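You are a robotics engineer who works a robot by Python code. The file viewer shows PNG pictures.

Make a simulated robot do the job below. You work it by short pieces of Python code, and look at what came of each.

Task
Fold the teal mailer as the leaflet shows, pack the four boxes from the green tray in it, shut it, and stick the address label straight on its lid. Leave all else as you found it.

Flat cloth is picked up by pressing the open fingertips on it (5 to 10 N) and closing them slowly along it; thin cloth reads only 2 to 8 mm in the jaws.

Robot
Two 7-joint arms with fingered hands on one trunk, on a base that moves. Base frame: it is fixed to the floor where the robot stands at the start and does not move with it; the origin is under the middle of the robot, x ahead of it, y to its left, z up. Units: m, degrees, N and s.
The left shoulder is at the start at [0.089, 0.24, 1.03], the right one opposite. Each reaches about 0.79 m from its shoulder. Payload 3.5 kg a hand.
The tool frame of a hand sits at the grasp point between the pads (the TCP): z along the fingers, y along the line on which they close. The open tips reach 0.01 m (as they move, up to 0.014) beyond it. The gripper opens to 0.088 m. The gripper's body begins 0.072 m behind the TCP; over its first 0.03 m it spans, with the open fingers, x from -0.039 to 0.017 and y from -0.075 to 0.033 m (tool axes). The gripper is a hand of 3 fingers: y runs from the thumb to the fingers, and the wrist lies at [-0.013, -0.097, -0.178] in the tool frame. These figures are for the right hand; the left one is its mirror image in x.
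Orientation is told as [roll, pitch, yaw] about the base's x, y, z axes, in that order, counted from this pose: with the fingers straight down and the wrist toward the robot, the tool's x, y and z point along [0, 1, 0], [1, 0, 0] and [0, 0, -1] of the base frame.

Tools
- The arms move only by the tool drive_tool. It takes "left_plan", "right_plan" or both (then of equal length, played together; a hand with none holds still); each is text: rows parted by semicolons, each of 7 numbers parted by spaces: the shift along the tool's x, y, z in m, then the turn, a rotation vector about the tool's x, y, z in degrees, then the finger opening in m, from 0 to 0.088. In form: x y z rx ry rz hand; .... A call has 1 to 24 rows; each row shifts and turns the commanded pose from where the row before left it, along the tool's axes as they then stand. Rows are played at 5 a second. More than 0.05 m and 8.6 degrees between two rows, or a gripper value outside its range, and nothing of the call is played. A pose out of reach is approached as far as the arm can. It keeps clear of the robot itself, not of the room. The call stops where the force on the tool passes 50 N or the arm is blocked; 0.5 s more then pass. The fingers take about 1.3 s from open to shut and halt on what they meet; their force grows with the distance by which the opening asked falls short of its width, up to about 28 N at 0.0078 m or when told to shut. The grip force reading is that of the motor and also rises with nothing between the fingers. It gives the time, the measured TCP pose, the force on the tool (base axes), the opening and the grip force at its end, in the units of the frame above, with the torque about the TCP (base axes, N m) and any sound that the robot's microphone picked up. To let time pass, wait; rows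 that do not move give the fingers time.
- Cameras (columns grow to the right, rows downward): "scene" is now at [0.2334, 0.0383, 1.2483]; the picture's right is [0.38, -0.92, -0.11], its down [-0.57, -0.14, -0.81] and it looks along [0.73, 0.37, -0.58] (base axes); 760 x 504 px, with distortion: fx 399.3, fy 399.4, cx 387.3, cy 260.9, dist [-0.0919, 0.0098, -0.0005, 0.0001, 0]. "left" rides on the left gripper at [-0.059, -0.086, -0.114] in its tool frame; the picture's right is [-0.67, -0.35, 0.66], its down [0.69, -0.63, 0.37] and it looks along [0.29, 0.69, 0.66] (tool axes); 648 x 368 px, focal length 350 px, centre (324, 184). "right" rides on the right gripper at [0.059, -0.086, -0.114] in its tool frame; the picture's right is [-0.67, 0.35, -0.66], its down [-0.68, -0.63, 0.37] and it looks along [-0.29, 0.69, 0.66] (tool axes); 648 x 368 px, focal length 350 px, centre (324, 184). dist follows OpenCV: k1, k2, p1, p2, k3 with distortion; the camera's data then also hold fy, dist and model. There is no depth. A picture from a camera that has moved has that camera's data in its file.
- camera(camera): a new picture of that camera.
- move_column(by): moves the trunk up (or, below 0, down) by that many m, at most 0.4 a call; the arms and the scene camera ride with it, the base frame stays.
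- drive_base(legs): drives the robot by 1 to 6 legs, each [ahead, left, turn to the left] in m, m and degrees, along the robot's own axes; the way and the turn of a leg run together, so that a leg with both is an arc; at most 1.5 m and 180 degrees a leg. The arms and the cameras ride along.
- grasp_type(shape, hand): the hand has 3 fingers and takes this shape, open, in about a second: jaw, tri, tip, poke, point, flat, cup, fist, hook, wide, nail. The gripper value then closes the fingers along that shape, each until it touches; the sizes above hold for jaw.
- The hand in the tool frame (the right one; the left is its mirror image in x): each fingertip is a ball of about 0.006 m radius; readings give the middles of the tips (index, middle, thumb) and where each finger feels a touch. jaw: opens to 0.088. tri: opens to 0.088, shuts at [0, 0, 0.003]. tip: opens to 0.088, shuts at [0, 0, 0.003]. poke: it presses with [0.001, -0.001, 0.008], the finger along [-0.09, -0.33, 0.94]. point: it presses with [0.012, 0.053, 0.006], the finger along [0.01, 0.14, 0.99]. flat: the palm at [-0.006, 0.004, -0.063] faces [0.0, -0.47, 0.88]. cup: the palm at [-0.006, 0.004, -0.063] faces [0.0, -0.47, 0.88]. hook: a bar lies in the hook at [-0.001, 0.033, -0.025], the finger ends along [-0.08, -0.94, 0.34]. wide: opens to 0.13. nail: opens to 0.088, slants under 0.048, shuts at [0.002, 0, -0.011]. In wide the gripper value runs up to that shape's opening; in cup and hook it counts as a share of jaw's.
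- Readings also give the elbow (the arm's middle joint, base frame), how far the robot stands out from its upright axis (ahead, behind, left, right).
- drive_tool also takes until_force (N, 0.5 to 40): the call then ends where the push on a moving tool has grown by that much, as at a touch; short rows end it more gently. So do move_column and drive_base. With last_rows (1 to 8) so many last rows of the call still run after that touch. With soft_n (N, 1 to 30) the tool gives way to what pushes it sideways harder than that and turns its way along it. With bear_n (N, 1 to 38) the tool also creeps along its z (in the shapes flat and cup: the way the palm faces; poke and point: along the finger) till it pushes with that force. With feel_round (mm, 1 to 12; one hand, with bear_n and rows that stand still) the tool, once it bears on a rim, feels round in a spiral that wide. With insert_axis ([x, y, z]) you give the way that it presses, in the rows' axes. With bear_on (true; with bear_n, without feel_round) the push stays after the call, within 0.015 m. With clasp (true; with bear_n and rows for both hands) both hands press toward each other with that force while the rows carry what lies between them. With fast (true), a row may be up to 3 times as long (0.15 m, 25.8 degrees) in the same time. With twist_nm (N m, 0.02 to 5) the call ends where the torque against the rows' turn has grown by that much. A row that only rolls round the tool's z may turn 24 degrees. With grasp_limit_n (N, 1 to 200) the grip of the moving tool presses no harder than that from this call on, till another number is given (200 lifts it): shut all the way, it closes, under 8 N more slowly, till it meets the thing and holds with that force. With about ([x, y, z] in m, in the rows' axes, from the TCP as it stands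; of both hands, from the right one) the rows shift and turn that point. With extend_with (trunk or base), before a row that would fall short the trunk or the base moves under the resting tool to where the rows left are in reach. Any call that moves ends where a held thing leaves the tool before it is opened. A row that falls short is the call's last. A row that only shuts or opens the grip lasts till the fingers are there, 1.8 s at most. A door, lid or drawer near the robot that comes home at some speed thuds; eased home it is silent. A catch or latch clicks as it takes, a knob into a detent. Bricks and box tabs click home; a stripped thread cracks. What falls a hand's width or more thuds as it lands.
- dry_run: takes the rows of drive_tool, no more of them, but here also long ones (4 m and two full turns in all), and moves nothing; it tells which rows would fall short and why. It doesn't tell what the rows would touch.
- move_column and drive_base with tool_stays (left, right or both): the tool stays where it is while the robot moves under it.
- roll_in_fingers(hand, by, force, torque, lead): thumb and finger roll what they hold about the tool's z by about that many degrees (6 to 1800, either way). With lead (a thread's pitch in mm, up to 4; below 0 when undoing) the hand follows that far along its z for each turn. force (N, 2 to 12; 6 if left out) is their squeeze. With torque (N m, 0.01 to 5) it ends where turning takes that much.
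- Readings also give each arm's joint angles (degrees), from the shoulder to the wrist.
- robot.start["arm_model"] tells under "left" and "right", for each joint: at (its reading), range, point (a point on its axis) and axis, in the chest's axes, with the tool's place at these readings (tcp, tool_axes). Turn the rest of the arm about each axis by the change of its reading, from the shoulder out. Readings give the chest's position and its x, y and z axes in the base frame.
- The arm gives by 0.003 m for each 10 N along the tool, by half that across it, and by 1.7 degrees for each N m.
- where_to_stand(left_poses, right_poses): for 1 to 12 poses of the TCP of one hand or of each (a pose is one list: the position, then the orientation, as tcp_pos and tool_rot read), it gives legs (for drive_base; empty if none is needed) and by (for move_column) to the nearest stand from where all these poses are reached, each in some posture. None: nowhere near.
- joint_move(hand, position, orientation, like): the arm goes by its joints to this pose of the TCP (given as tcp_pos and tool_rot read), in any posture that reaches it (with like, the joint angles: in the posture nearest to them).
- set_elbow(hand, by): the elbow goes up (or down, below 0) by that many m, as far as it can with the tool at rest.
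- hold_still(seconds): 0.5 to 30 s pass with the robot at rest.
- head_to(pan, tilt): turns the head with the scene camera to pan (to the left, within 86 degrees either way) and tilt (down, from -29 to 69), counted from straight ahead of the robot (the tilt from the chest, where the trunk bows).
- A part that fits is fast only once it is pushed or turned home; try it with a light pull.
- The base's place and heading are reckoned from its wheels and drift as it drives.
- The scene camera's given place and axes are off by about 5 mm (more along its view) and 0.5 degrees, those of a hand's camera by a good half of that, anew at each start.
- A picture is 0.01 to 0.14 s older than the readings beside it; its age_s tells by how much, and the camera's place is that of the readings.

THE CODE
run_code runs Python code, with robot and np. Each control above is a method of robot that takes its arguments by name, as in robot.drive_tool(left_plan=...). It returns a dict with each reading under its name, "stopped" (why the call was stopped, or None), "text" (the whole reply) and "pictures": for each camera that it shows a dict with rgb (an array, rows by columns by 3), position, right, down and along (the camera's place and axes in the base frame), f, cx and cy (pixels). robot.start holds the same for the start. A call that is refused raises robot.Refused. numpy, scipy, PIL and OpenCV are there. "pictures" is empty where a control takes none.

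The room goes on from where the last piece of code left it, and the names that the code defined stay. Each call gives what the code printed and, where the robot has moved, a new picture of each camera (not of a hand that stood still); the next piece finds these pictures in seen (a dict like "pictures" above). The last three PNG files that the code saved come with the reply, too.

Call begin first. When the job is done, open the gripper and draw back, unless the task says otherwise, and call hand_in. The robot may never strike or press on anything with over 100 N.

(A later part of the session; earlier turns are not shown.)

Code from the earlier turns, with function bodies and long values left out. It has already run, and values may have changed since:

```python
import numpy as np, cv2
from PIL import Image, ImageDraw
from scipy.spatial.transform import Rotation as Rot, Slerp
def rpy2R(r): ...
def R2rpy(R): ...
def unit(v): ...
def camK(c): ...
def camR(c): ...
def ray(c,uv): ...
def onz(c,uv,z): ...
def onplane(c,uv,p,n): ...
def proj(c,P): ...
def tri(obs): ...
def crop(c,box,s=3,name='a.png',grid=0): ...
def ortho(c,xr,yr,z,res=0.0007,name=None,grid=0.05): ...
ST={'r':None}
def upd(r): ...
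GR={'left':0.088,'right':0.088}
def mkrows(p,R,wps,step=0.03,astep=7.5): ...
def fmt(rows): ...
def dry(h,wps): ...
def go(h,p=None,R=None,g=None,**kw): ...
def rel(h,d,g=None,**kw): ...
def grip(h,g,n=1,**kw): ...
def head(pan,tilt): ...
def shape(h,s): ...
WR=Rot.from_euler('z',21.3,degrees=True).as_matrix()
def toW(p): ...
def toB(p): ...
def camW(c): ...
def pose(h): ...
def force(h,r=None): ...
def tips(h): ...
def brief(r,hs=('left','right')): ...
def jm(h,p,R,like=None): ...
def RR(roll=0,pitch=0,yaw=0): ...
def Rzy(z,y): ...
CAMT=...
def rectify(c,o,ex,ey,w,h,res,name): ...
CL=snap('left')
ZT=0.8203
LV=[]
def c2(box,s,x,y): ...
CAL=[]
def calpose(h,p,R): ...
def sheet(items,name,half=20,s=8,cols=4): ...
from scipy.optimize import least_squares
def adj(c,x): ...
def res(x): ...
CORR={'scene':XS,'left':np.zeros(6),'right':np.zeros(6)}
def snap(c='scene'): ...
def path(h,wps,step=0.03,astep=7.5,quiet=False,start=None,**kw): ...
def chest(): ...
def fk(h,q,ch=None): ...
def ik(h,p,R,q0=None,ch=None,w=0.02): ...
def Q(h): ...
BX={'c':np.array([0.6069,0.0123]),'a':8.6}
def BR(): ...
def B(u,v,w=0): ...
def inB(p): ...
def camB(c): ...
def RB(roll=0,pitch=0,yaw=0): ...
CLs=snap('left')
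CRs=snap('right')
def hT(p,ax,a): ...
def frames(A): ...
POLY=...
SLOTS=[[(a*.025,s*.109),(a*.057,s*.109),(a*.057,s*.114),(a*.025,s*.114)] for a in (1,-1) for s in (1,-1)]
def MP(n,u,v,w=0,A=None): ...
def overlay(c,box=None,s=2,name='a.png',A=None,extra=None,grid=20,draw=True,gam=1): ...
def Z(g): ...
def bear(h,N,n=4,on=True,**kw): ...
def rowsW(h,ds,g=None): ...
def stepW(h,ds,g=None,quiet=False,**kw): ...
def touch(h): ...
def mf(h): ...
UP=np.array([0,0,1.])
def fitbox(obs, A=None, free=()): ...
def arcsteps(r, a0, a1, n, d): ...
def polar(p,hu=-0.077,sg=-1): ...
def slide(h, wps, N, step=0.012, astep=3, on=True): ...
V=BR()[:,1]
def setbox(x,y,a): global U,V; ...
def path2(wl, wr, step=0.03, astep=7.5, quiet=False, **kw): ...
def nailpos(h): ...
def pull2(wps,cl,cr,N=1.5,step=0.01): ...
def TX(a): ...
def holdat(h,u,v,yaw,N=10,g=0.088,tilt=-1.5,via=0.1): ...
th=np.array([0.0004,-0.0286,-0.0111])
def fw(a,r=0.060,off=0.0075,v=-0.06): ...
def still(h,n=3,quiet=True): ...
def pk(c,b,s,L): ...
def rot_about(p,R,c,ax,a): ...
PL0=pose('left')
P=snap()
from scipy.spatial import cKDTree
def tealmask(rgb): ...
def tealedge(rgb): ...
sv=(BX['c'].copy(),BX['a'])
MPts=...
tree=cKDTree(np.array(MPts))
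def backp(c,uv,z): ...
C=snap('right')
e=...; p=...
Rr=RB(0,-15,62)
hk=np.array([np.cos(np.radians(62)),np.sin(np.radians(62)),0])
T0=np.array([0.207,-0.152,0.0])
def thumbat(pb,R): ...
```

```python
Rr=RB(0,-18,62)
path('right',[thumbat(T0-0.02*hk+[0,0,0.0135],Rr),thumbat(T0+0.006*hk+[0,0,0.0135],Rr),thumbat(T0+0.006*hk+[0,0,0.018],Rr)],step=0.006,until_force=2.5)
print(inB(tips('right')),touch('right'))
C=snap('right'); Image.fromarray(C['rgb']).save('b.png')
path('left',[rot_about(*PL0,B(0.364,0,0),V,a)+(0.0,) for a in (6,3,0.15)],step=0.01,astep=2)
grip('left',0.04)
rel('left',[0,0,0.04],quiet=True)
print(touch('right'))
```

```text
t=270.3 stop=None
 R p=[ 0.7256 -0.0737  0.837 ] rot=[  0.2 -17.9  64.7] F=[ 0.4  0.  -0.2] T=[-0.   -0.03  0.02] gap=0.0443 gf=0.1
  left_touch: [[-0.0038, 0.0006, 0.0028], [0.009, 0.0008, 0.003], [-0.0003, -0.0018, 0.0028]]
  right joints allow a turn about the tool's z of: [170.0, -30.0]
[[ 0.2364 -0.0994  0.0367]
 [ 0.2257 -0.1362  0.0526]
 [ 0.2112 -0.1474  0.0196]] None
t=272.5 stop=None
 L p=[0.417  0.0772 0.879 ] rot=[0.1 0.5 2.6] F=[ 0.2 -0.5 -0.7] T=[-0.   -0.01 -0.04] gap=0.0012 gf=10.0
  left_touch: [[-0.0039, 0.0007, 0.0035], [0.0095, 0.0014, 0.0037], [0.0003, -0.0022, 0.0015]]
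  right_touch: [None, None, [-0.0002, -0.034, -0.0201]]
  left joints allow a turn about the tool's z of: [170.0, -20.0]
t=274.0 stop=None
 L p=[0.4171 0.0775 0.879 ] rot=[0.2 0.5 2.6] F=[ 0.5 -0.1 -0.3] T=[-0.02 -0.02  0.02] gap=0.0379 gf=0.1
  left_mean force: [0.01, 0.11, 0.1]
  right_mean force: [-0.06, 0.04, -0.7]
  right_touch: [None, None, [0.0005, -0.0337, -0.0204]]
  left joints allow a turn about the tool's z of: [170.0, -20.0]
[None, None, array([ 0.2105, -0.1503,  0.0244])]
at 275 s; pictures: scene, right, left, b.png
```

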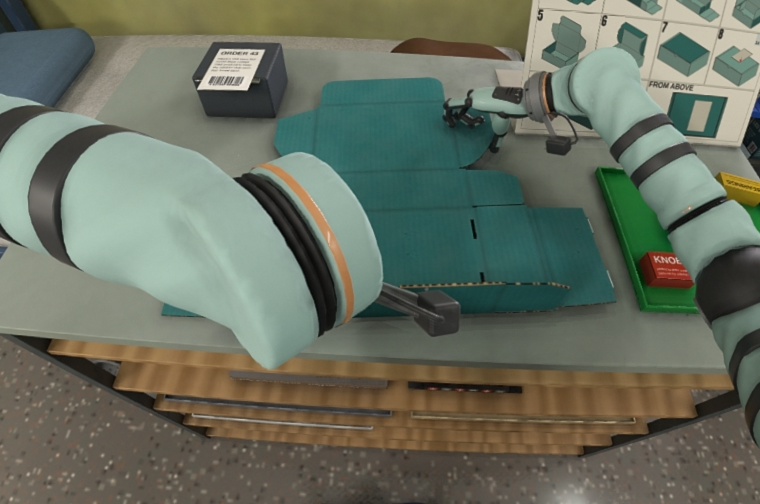

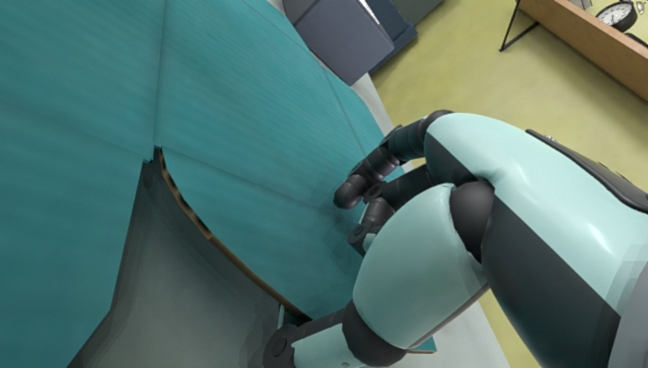

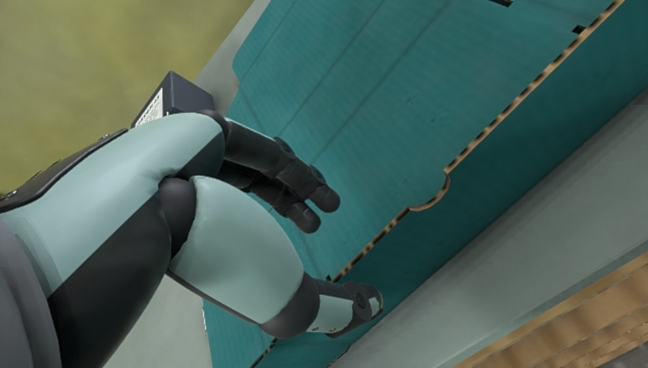

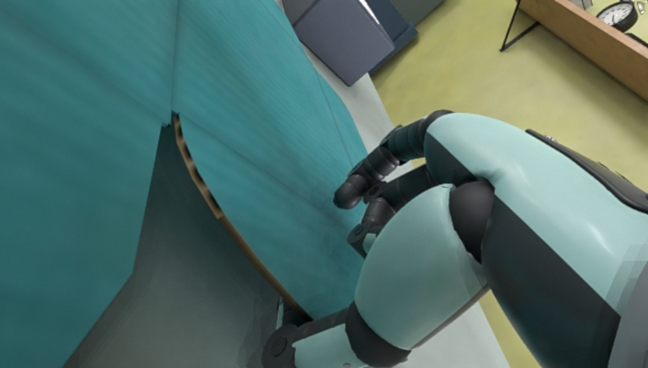

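```python
R=RB(0,0,-70)@TX(-1.5)
path('left',[(B(-0.02,0.04,0.11),R,0.088),(B(-0.005,0.02,0.035),R,0.088)],quiet=True)
stepW('left',[-UP*0.004]*8,until_force=4,quiet=True); bear('left',14,n=5)
P=snap(); overlay(P,(150,60,620,360),3,A={'K':9})
```

```text
t=281.4 stop=None
 L p=[0.4899 0.0554 0.8299] rot=[  0.   -2.2 -67.6] F=[-1.2  1.4 14.9] T=[-0.13 -0.13 -0.02] gap=0.0876 gf=0.1
  left_mean force: [0.44, 0.56, 10.85]
  left_still pressing with: 14
  left_touch: [None, [0.0084, 0.0532, 0.0089], [-0.0003, -0.05, 0.005]]
  right_mean force: [0.08, 0.09, -1.57]
  right_touch: [None, None, [0.0011, -0.0307, -0.0189]]
  left joints allow a turn about the tool's z of: [110.0, -90.0]
at 281 s; pictures: scene, left, a.png
```

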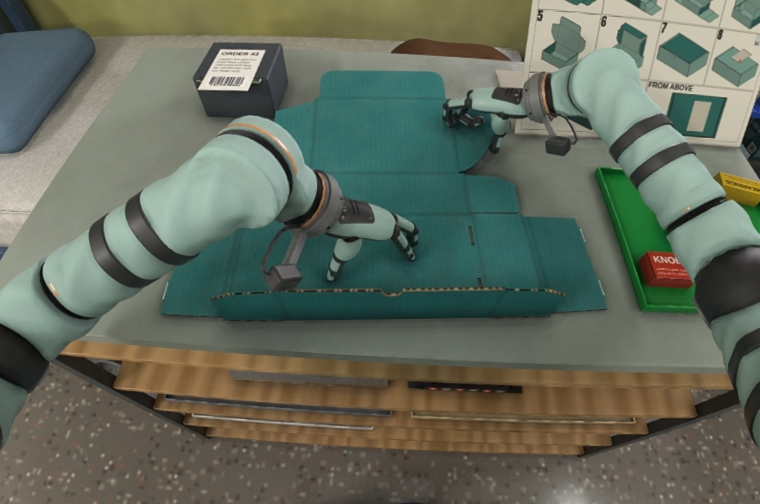

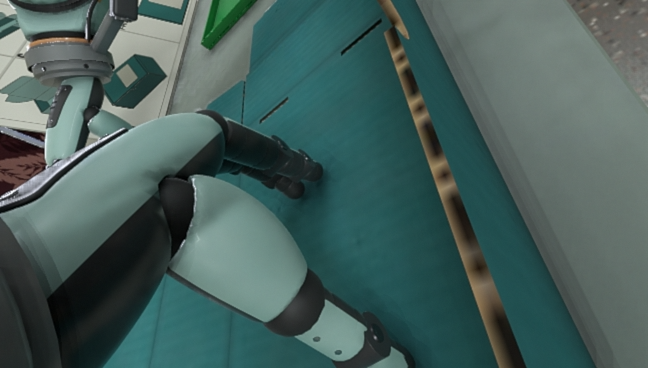

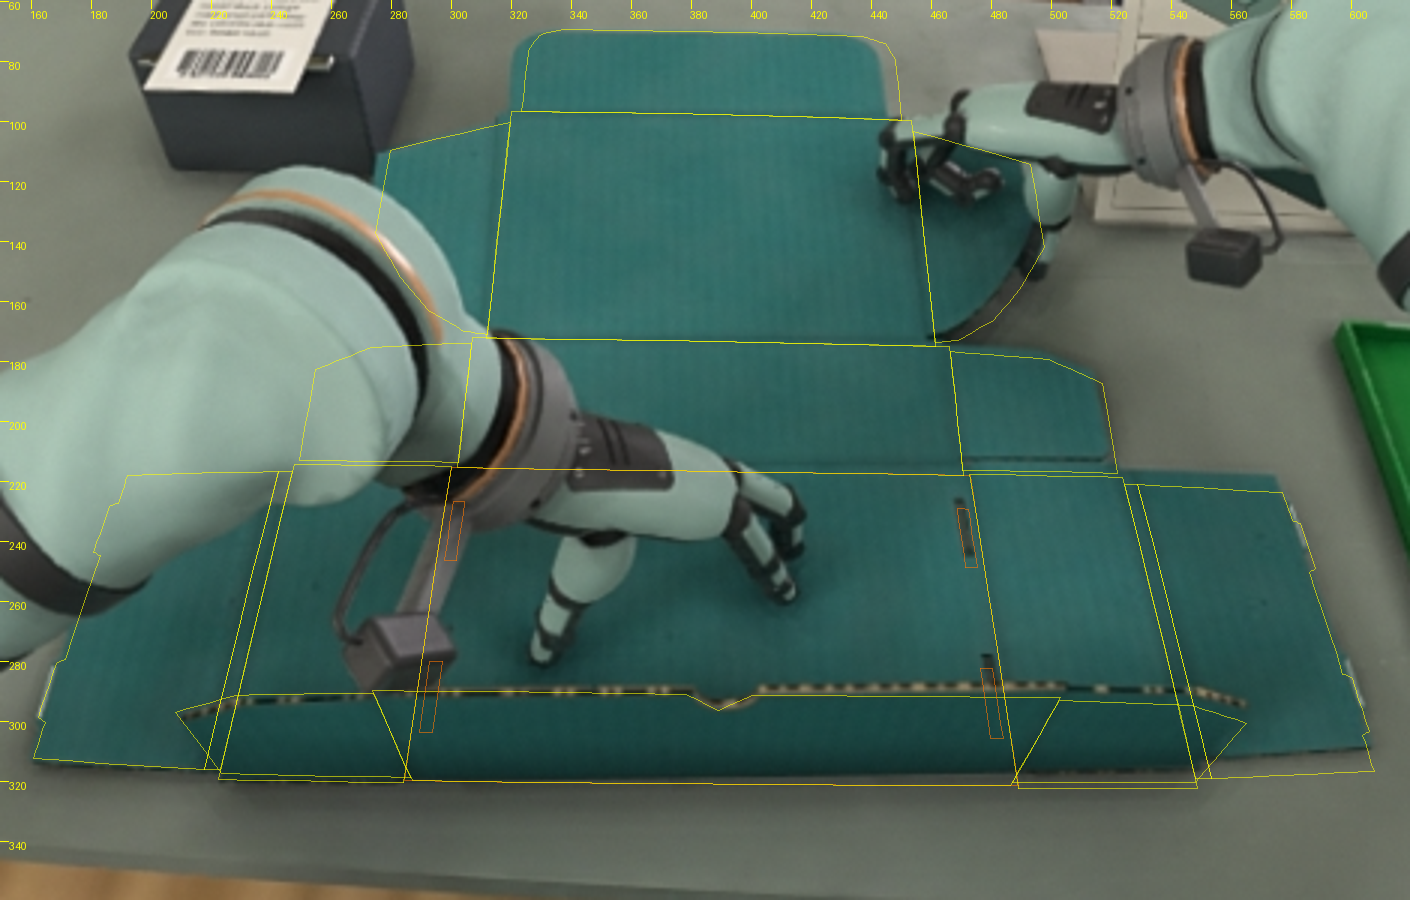

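```python
fitbox(pk(P,(150,60),3,[('IL',-.071,.2645,32,764),('IR',-.071,-.2645,1371,747),('IR',.071,-.2645,1276,474),('B',.057,-.1115,960,498),('B',-.025,-.1115,988,654)]))
setbox(*BX['c'],BX['a'])
t0=tips('right')[2]; print(inB(t0))
q=inB(t0); r0=np.hypot(q[0]-0.077,q[2]); a0=np.degrees(np.arctan2(q[2],q[0]-0.077)); print(r0,a0)
def RV(a): return Rot.from_rotvec(-V*np.radians(a)).as_matrix()   # lifts +u toward up
def kw_(a):
    roll=np.interp(a,[a0,35,100],[0,18,50]); yaw=np.interp(a,[a0,40,100],[61,75,100]); pit=np.interp(a,[a0,40],[-18,-30])
    R=RV(roll)@RB(0,pit,yaw)
    rr=r0+np.interp(a,[a0,40],[0.001,0.004])
    p=B(0.077+rr*np.cos(np.radians(a)),q[1]+np.interp(a,[a0,40],[0.001,0.005]),rr*np.sin(np.radians(a)))
    return (p-R@th,R,0.044)
print(dry('right',[kw_(a) for a in (20,40,60,80,98)]))
for a in (20,35,50):
    r=path('right',[kw_(a)],step=0.01,astep=3,quiet=True); still('right',3)
    print(a,inB(tips('right')[2]),mf('right'),touch('right'),mf('left'))
    if r['stopped'] or touch('right') is None: break
P=snap(); overlay(P,(150,0,620,360),3,A={'K':46,'LID':8,'WR':10})
```

```text
box {'c': array([0.4988, 0.0358]), 'a': np.float64(3.903248893585723)} {} res [ 1.7  0.1  0.1  0.2 -0.8  0.4 -0.6  0.1 -0.6  0.3]
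[ 0.2011 -0.1495  0.0164]
0.12521147243075814 7.537799575648475
every row is in reach
right fingertips at the last pose, as now bent (base frame): [[0.615, 0.024, 0.961], [0.634, -0.01, 0.978], [0.66, -0.009, 0.949]]
20 [ 0.1969 -0.1482  0.0436] [-0.16 -1.06 -2.24] [None, None, array([ 0.195 , -0.1458,  0.0482])] [ 0.51  2.32 14.1 ]
35 [ 0.1821 -0.1475  0.0731] [ 0.33 -0.55 -2.67] [None, None, array([ 0.1795, -0.1451,  0.0773])] [ 0.12  1.2  13.56]
50 [ 0.161  -0.143   0.1001] [ 0.56 -1.71 -3.06] [None, None, array([ 0.1577, -0.141 ,  0.1034])] [ 0.21  1.06 13.3 ]
at 288 s; pictures: scene, right, left, a.png
```

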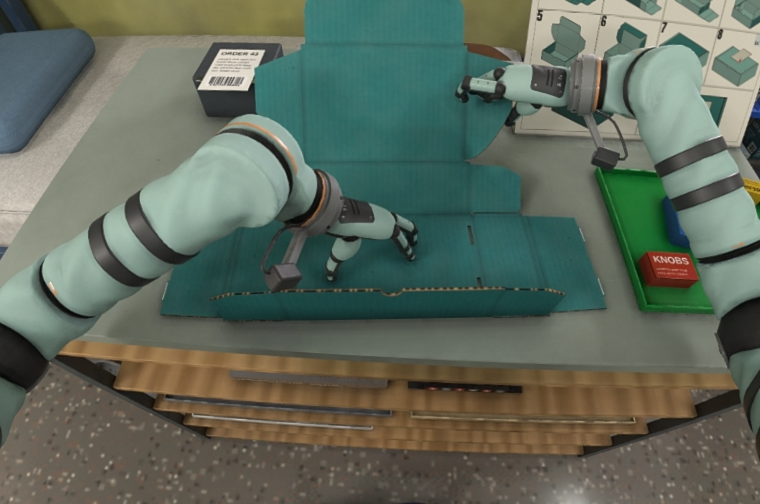

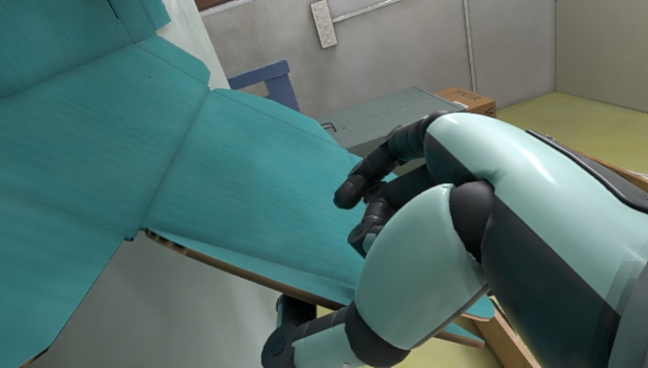

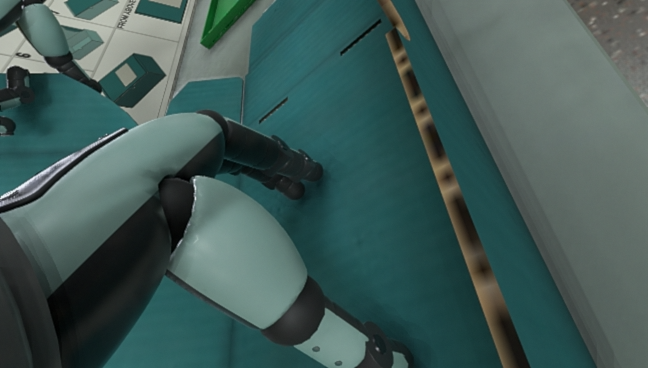

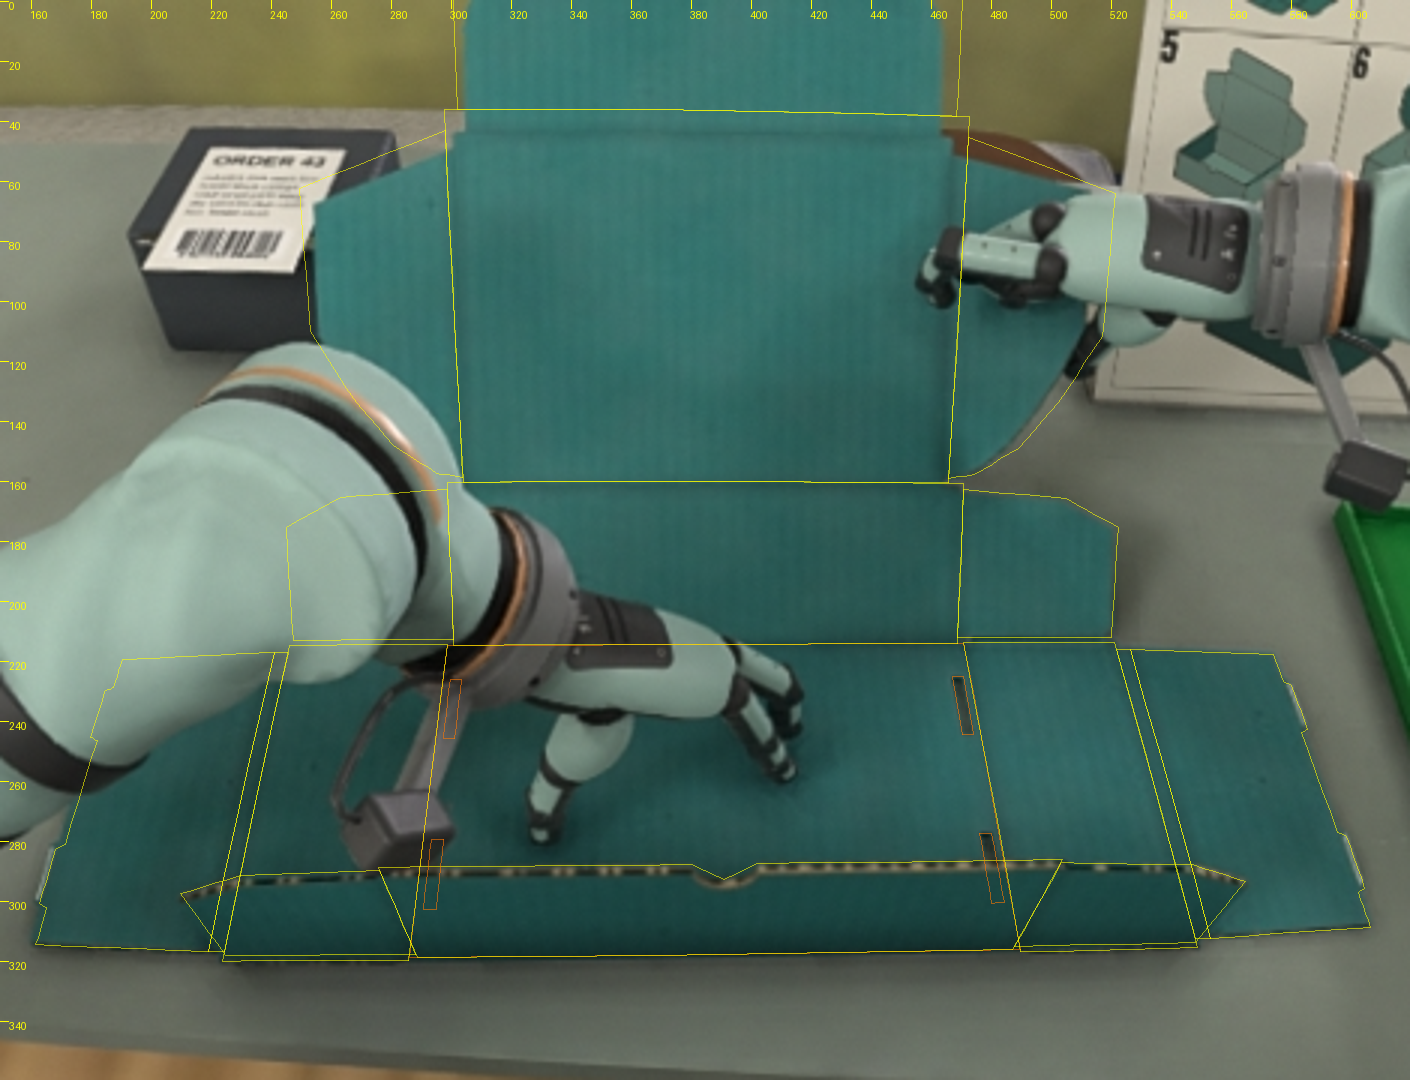

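```python
for a in (65,80,92,100):
    r=path('right',[kw_(a)],step=0.01,astep=3,quiet=True); still('right',3)
    print(a,inB(tips('right')[2]),mf('right'),touch('right'),mf('left'))
    if r['stopped'] or touch('right') is None: break
P=snap(); overlay(P,(150,0,620,360),3,A={'K':96,'LID':4,'WR':20})
path('right',[kw_(a) for a in (90,80,70,60)],step=0.012,astep=4,quiet=True); still('right',3); print(mf('right'),touch('right'))
```

```text
65 [ 0.1308 -0.1446  0.1152] [ 2.25 -0.25 -0.42] [None, None, array([ 0.1269, -0.1418,  0.1176])] [-0.73  2.22 15.09]
80 [ 0.0985 -0.146   0.1279] [ 1.78 -1.09 -0.72] [None, None, array([ 0.0949, -0.142 ,  0.1292])] [-0.78  1.82 14.82]
92 [ 0.074  -0.1445  0.129 ] [ 1.62 -0.99 -0.75] [None, None, array([ 0.0696, -0.1405,  0.1296])] [-0.23  2.69 14.38]
100 [ 0.0527 -0.1447  0.1285] [ 1.57 -0.61 -0.18] [None, None, array([ 0.0487, -0.1412,  0.1282])] [-0.24  2.63 13.17]
[ 0.05 -0.31  0.18] [None, None, array([ 0.1316, -0.1602,  0.1284])]
at 303 s; pictures: scene, right, a.png
```

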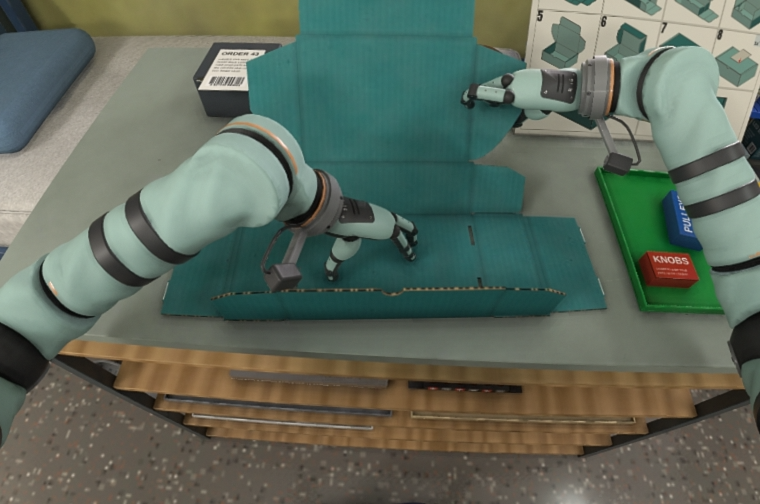

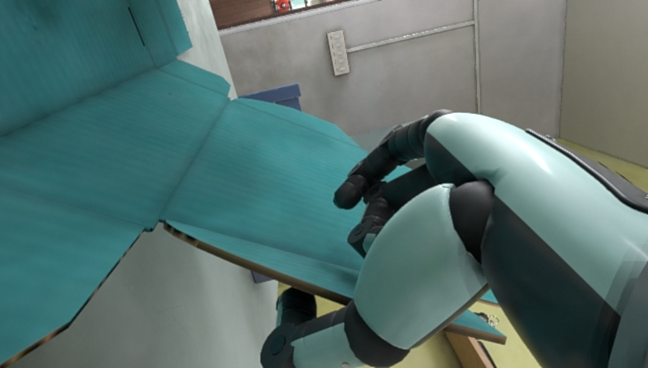

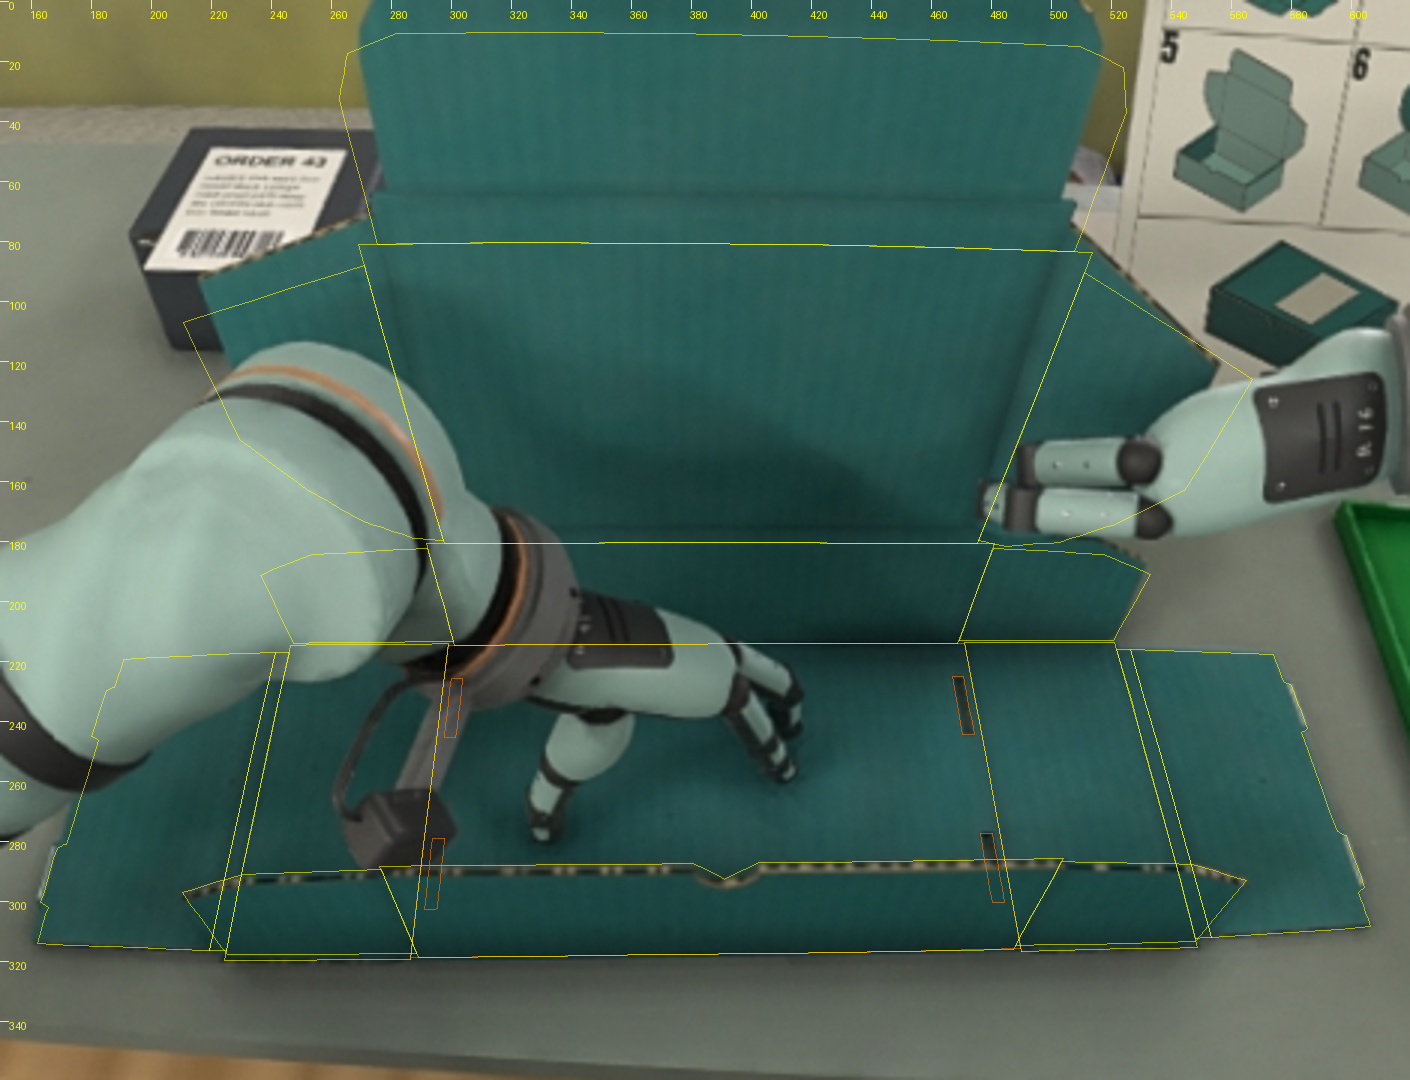

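```python
path('right',[kw_(56)],step=0.012,astep=4,quiet=True)
p,R=pose('left')
path('left',[(p+[0,0,0.10],R,0.088),(B(0,0.225,0.11),RB(0,0,-15)@TX(-1.5),0.088)],quiet=True)
holdat('left',0.0,0.228,-15,15,via=0)
def kw2(a):
    if a<=100: return kw_(a)
    roll=np.interp(a,[100,135],[50,65]); yaw=np.interp(a,[100,135],[100,118]); R=RV(roll)@RB(0,-30,yaw)
    rr=r0+0.004
    p=B(0.077+rr*np.cos(np.radians(a)),q[1]+0.005,rr*np.sin(np.radians(a)))
    return (p-R@th,R,0.044)
p,R,_=kw2(130); print(inB(p+R@CAMT['right'][0]),inB(p+R@np.array([-0.013,-0.097,-0.178])),ik('right',p,R,Q('right')))
print(dry('right',[kw2(a) for a in (80,100,115,130)]))
P=snap(); overlay(P,(150,0,620,360),3,A={'K':56,'LID':0,'WR':0})
```

```text
over [0.0002 0.228  0.0223] [ 55.4  64.4 -39.5 128.2  74.4 -89.8  76.8]
t=313.0 stop=None
 L p=[0.4821 0.2627 0.8295] rot=[  0.3  -2.1 -11.1] F=[-1.3 -0.8 14.4] T=[ 0.07 -0.16 -0.04] gap=0.0849 gf=0.0
  left_mean force: [-0.13, -0.01, 12.39]
  left_still pressing with: 15
  left_touch: [None, [0.0082, 0.0532, 0.0093], [-0.0004, -0.0509, 0.0054]]
  right_mean force: [-0.11, 0.07, -0.01]
  left joints allow a turn about the tool's z of: [160.0, -60.0]
[-0.0641 -0.261   0.1181] [-0.0708 -0.2676  0.2146] (array([ 30.,  54.,  -0., 127., 120., -83., -74.]), 0.0, 0.0, array([ 0.28, -0.42,  0.89]))
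every row is in reach
right fingertips at the last pose, as now bent (base frame): [[0.548, -0.01, 0.914], [0.566, -0.038, 0.94], [0.599, -0.036, 0.92]]
at 313 s; pictures: scene, right, left, a.png
```

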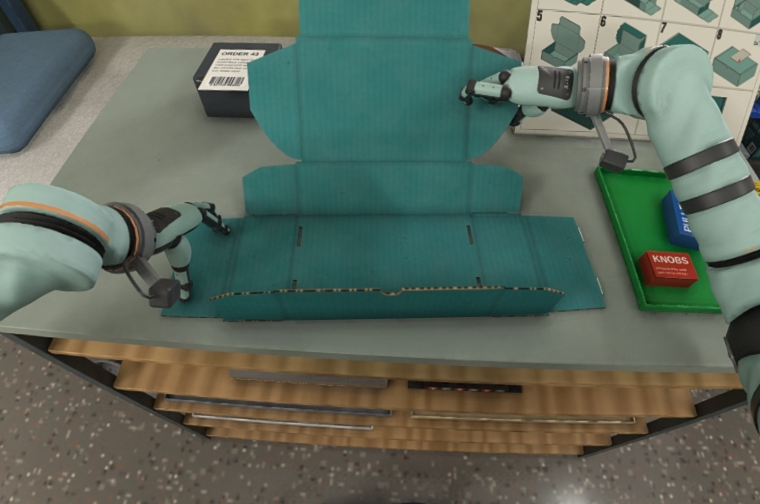

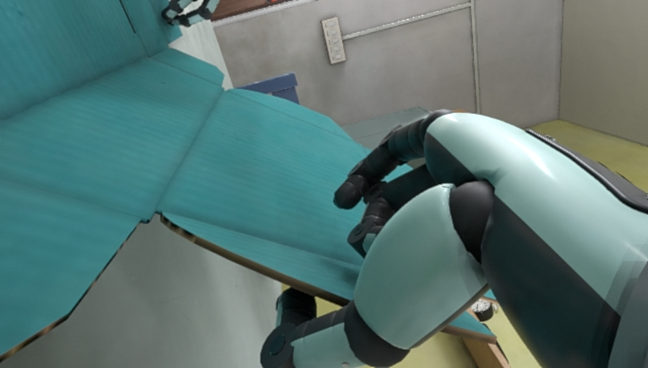

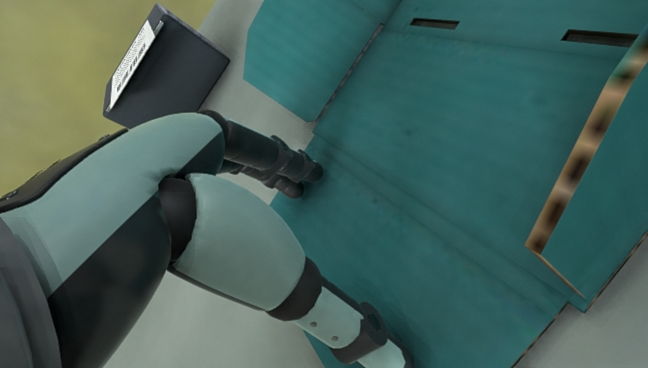

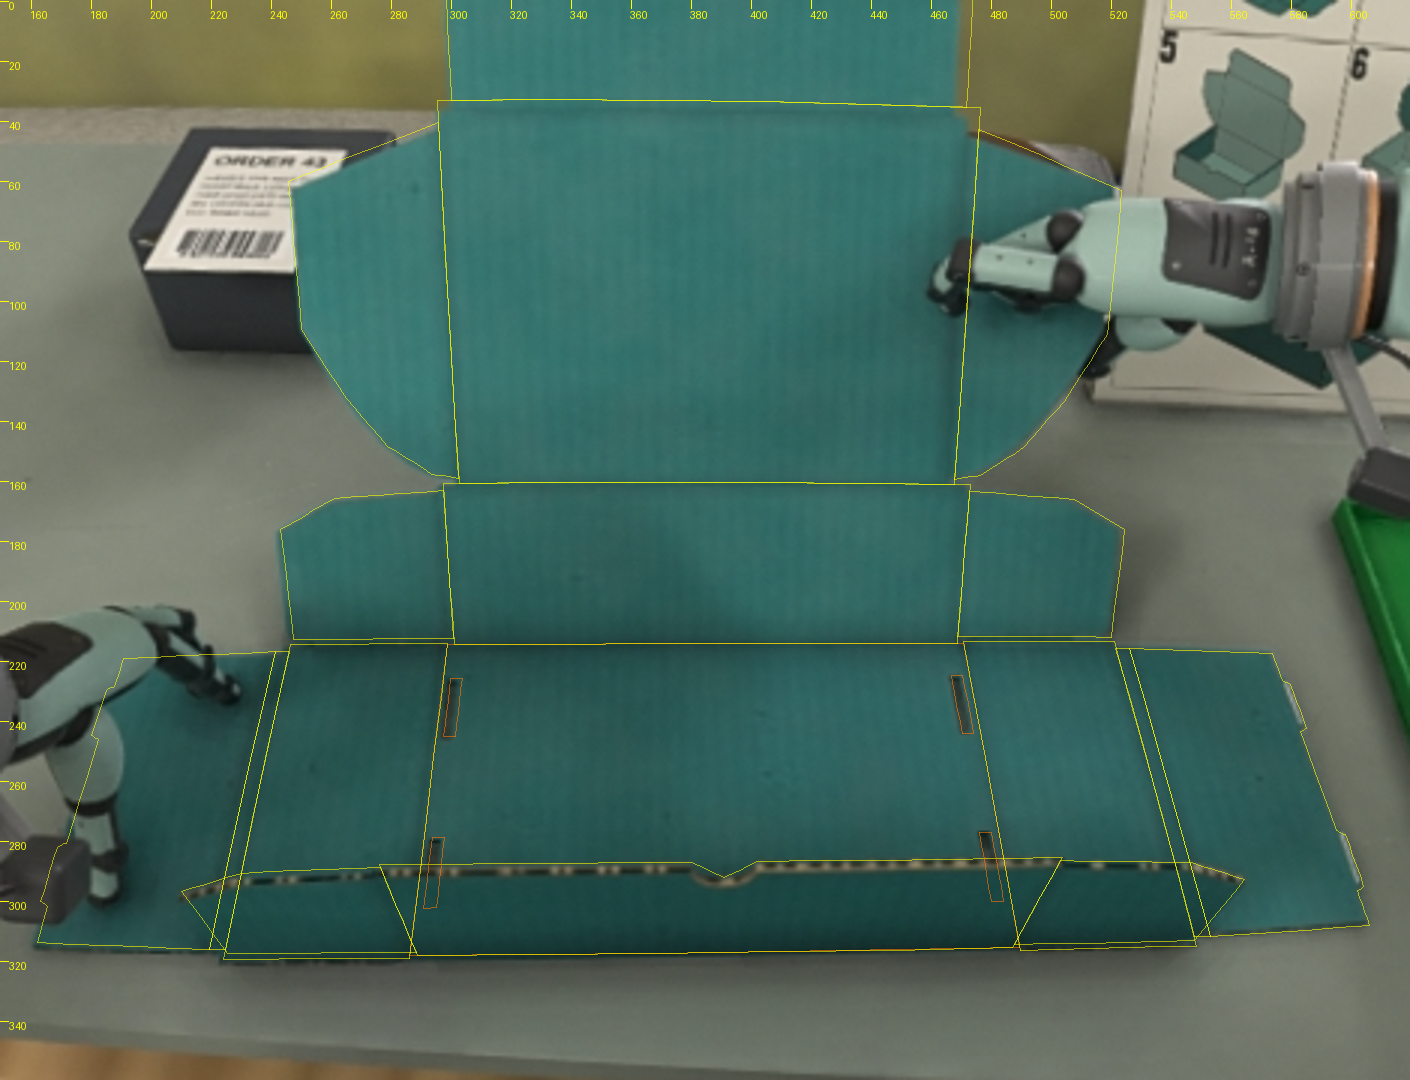

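```python
bear('left',18)
path('right',[kw2(a) for a in (70,85,100,110)],step=0.012,astep=4,quiet=True); still('right',3)
print(inB(tips('right')[2]),mf('right'),touch('right'),mf('left'))
P=snap(); overlay(P,(150,0,620,360),3,A={'K':101,'LID':5,'WR':20})
```

```text
t=314.0 stop=None
 L p=[0.4828 0.2624 0.8307] rot=[  0.2  -2.9 -11.1] F=[-2.5  1.2 15.9] T=[ 0.   -0.66  0.04] gap=0.0855 gf=0.0
  left_mean force: [-1.36, -0.57, 15.75]
  left_still pressing with: 18
  left_touch: [None, [0.0085, 0.0515, 0.0089], [-0.0003, -0.0536, 0.0039]]
  right_mean force: [-0.12, -0.1, -0.11]
  left joints allow a turn about the tool's z of: [160.0, -60.0]
[ 0.0336 -0.1442  0.1229] [ 1.33 -0.41  0.59] [None, None, array([ 0.0282, -0.1414,  0.1207])] [-1.77  1.89 17.19]
at 318 s; pictures: scene, right, a.png
```

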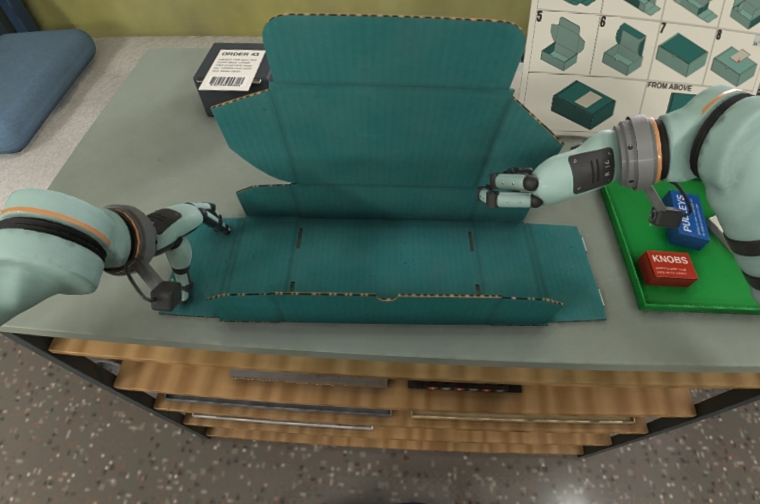

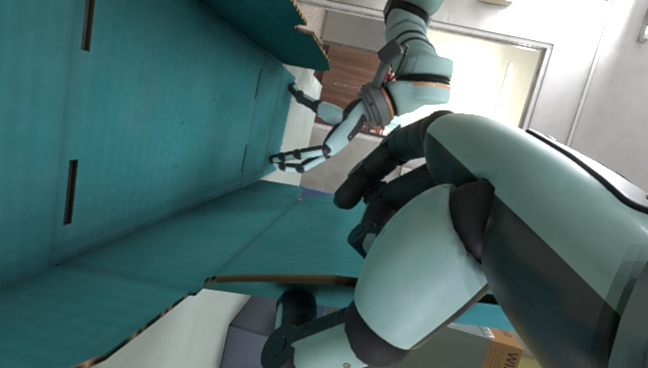

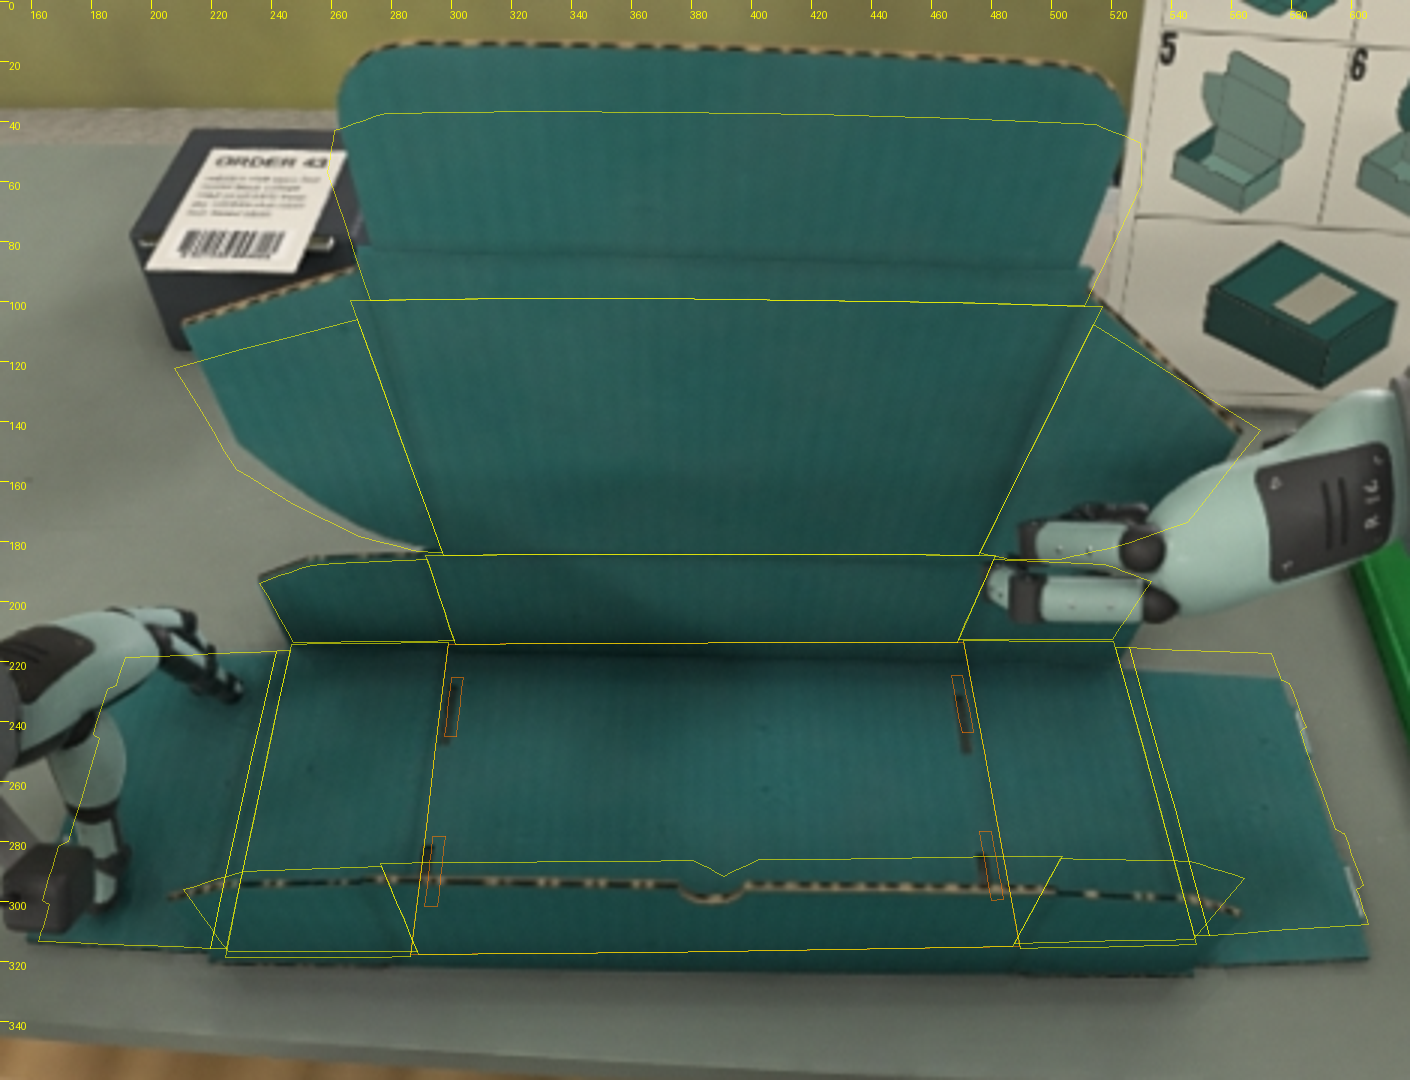

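```python
def balance(h,N,it=3):
    for i in range(it):
        p,R=pose(h); T=R.T@(WR.T@np.array(ST['r'][h+'_wrist_torque']))
        if abs(T[0])<0.012*N: break
        r=upd(robot.drive_tool(**{h+'_plan':fmt([[0,0,0,float(np.clip(T[0]*2.5,-2,2)),0,0,GR[h]]]+[Z(GR[h])]*4)},bear_n=N,bear_on=True))
    brief(ST['r'],(h,))
balance('left',17)
fitbox(pk(P,(150,0),3,[('IL',-.071,.2645,27,940),('IR',-.071,-.2645,1368,958),('IR',.071,-.2645,1281,678),('B',.025,-.1115,965,753),('B',.025,.1115,445,744)]))
setbox(*BX['c'],BX['a'])
path('right',[kw2(a) for a in (110,118,126)],step=0.008,astep=3,quiet=True); still('right',3)
print(inB(tips('right')[2]),mf('right'),touch('right'),mf('left'))
P=snap(); overlay(P,(150,60,620,360),3,A={'K':117,'LID':3,'WR':20})
```

```text
t=321.1 stop=None
 L p=[0.4838 0.2624 0.8283] rot=[  0.2  -4.3 -11.3] F=[ 1.4  0.1 16.9] T=[ 0.02 -0.02  0.  ] gap=0.0856 gf=0.0
  left_mean force: [1.65, 0.01, 16.72]
  left_still pressing with: 17
  left_touch: [None, [0.0077, 0.0513, 0.0092], [0.0002, -0.0572, 0.0005]]
  right_mean force: [1.24, -0.26, 0.77]
  right_touch: [None, None, [0.0019, -0.0237, -0.0117]]
  left joints allow a turn about the tool's z of: [290.0, -50.0]
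box {'c': array([0.4916, 0.0382]), 'a': np.float64(2.215529228378783)} {} res [ 0.1 -0.2  0.2 -0.1 -0.7  0.1  0.3  0.2  0.1  0.2]
[ 0.0014 -0.1454  0.1058] [ 1.2  -0.57  0.83] [None, None, array([-0.0025, -0.142 ,  0.105 ])] [-0.22  0.18 16.63]
at 324 s; pictures: scene, right, a.png
```

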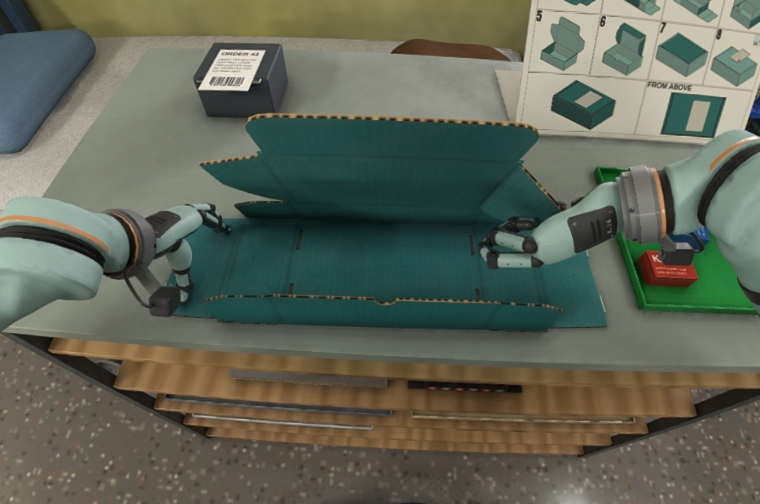

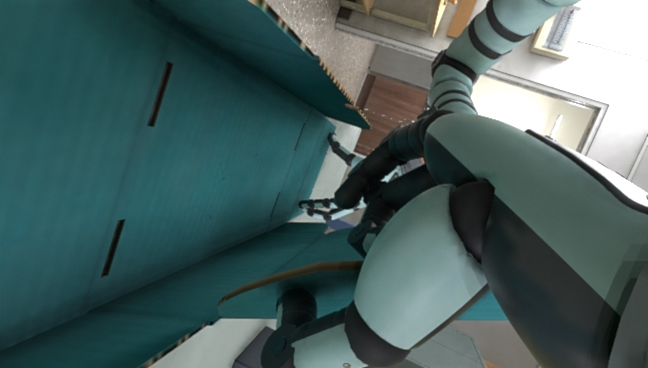

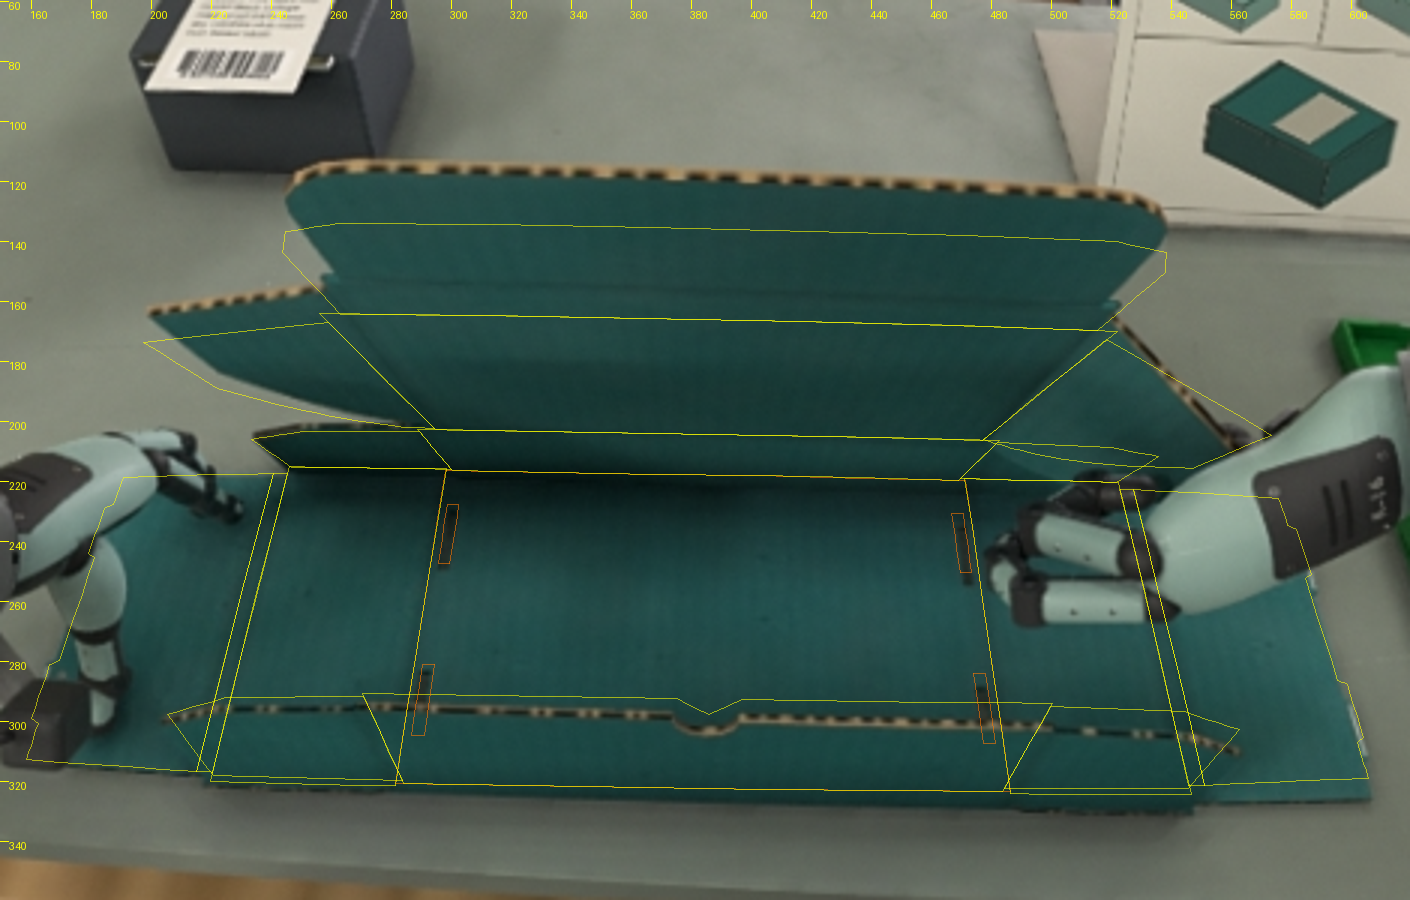

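```python
fitbox(pk(P,(150,60),3,[('IR',-.071,-.2645,1369,800),('B',.025,-.1115,967,586),('B',.025,.1115,443,572),('KL',.130,.187,252,437),('KL',.146,.1145,400,425),('WL',.27,.169,147,312),('LID',.299,.1075,321,275),('LID',.299,-.1075,1119,301),('F',-.148,.1145,365,705),('FR',-.13,-.187,1240,752)]),free=('K','LID','F'))
setbox(*BX['c'],BX['a'])
q[1]+=0.004
path('right',[kw2(a) for a in (128,134)],step=0.006,astep=3,quiet=True); still('right',3)
print(inB(tips('right')[2]),mf('right'),touch('right'),mf('left'))
P=snap(); overlay(P,(150,60,620,360),3,A={'K':120,'LID':3,'WR':30})
path('right',[kw2(a) for a in (120,105,92,84)],step=0.012,astep=4,quiet=True); still('right',3); print(mf('right'),touch('right'))
P=snap(); overlay(P,(150,0,620,360),3,'b.png',A={'K':88,'LID':0,'WR':10})
```

```text
box {'c': array([0.4763, 0.0433]), 'a': np.float64(3.3110671966795335)} {'K': 122.1, 'LID': -127.2, 'F': 97.9} res [ -1.2   0.4  -4.1   4.2  -6.1   8.8  -8.9  16.4  -1.4  18.5  55.8  -8.2  45.8  -8.7 -66.5 -16.   -6.1   2.5  -3.6  -4.1]
[-0.0125 -0.1405  0.093 ] [ 2.13 -1.66  0.95] [None, None, array([-0.0133, -0.1368,  0.0911])] [-1.19  0.84 16.97]
[ 0.01 -1.82  0.73] [None, None, array([ 0.063 , -0.1549,  0.1572])]
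at 331 s; pictures: scene, right, a.png, b.png
```

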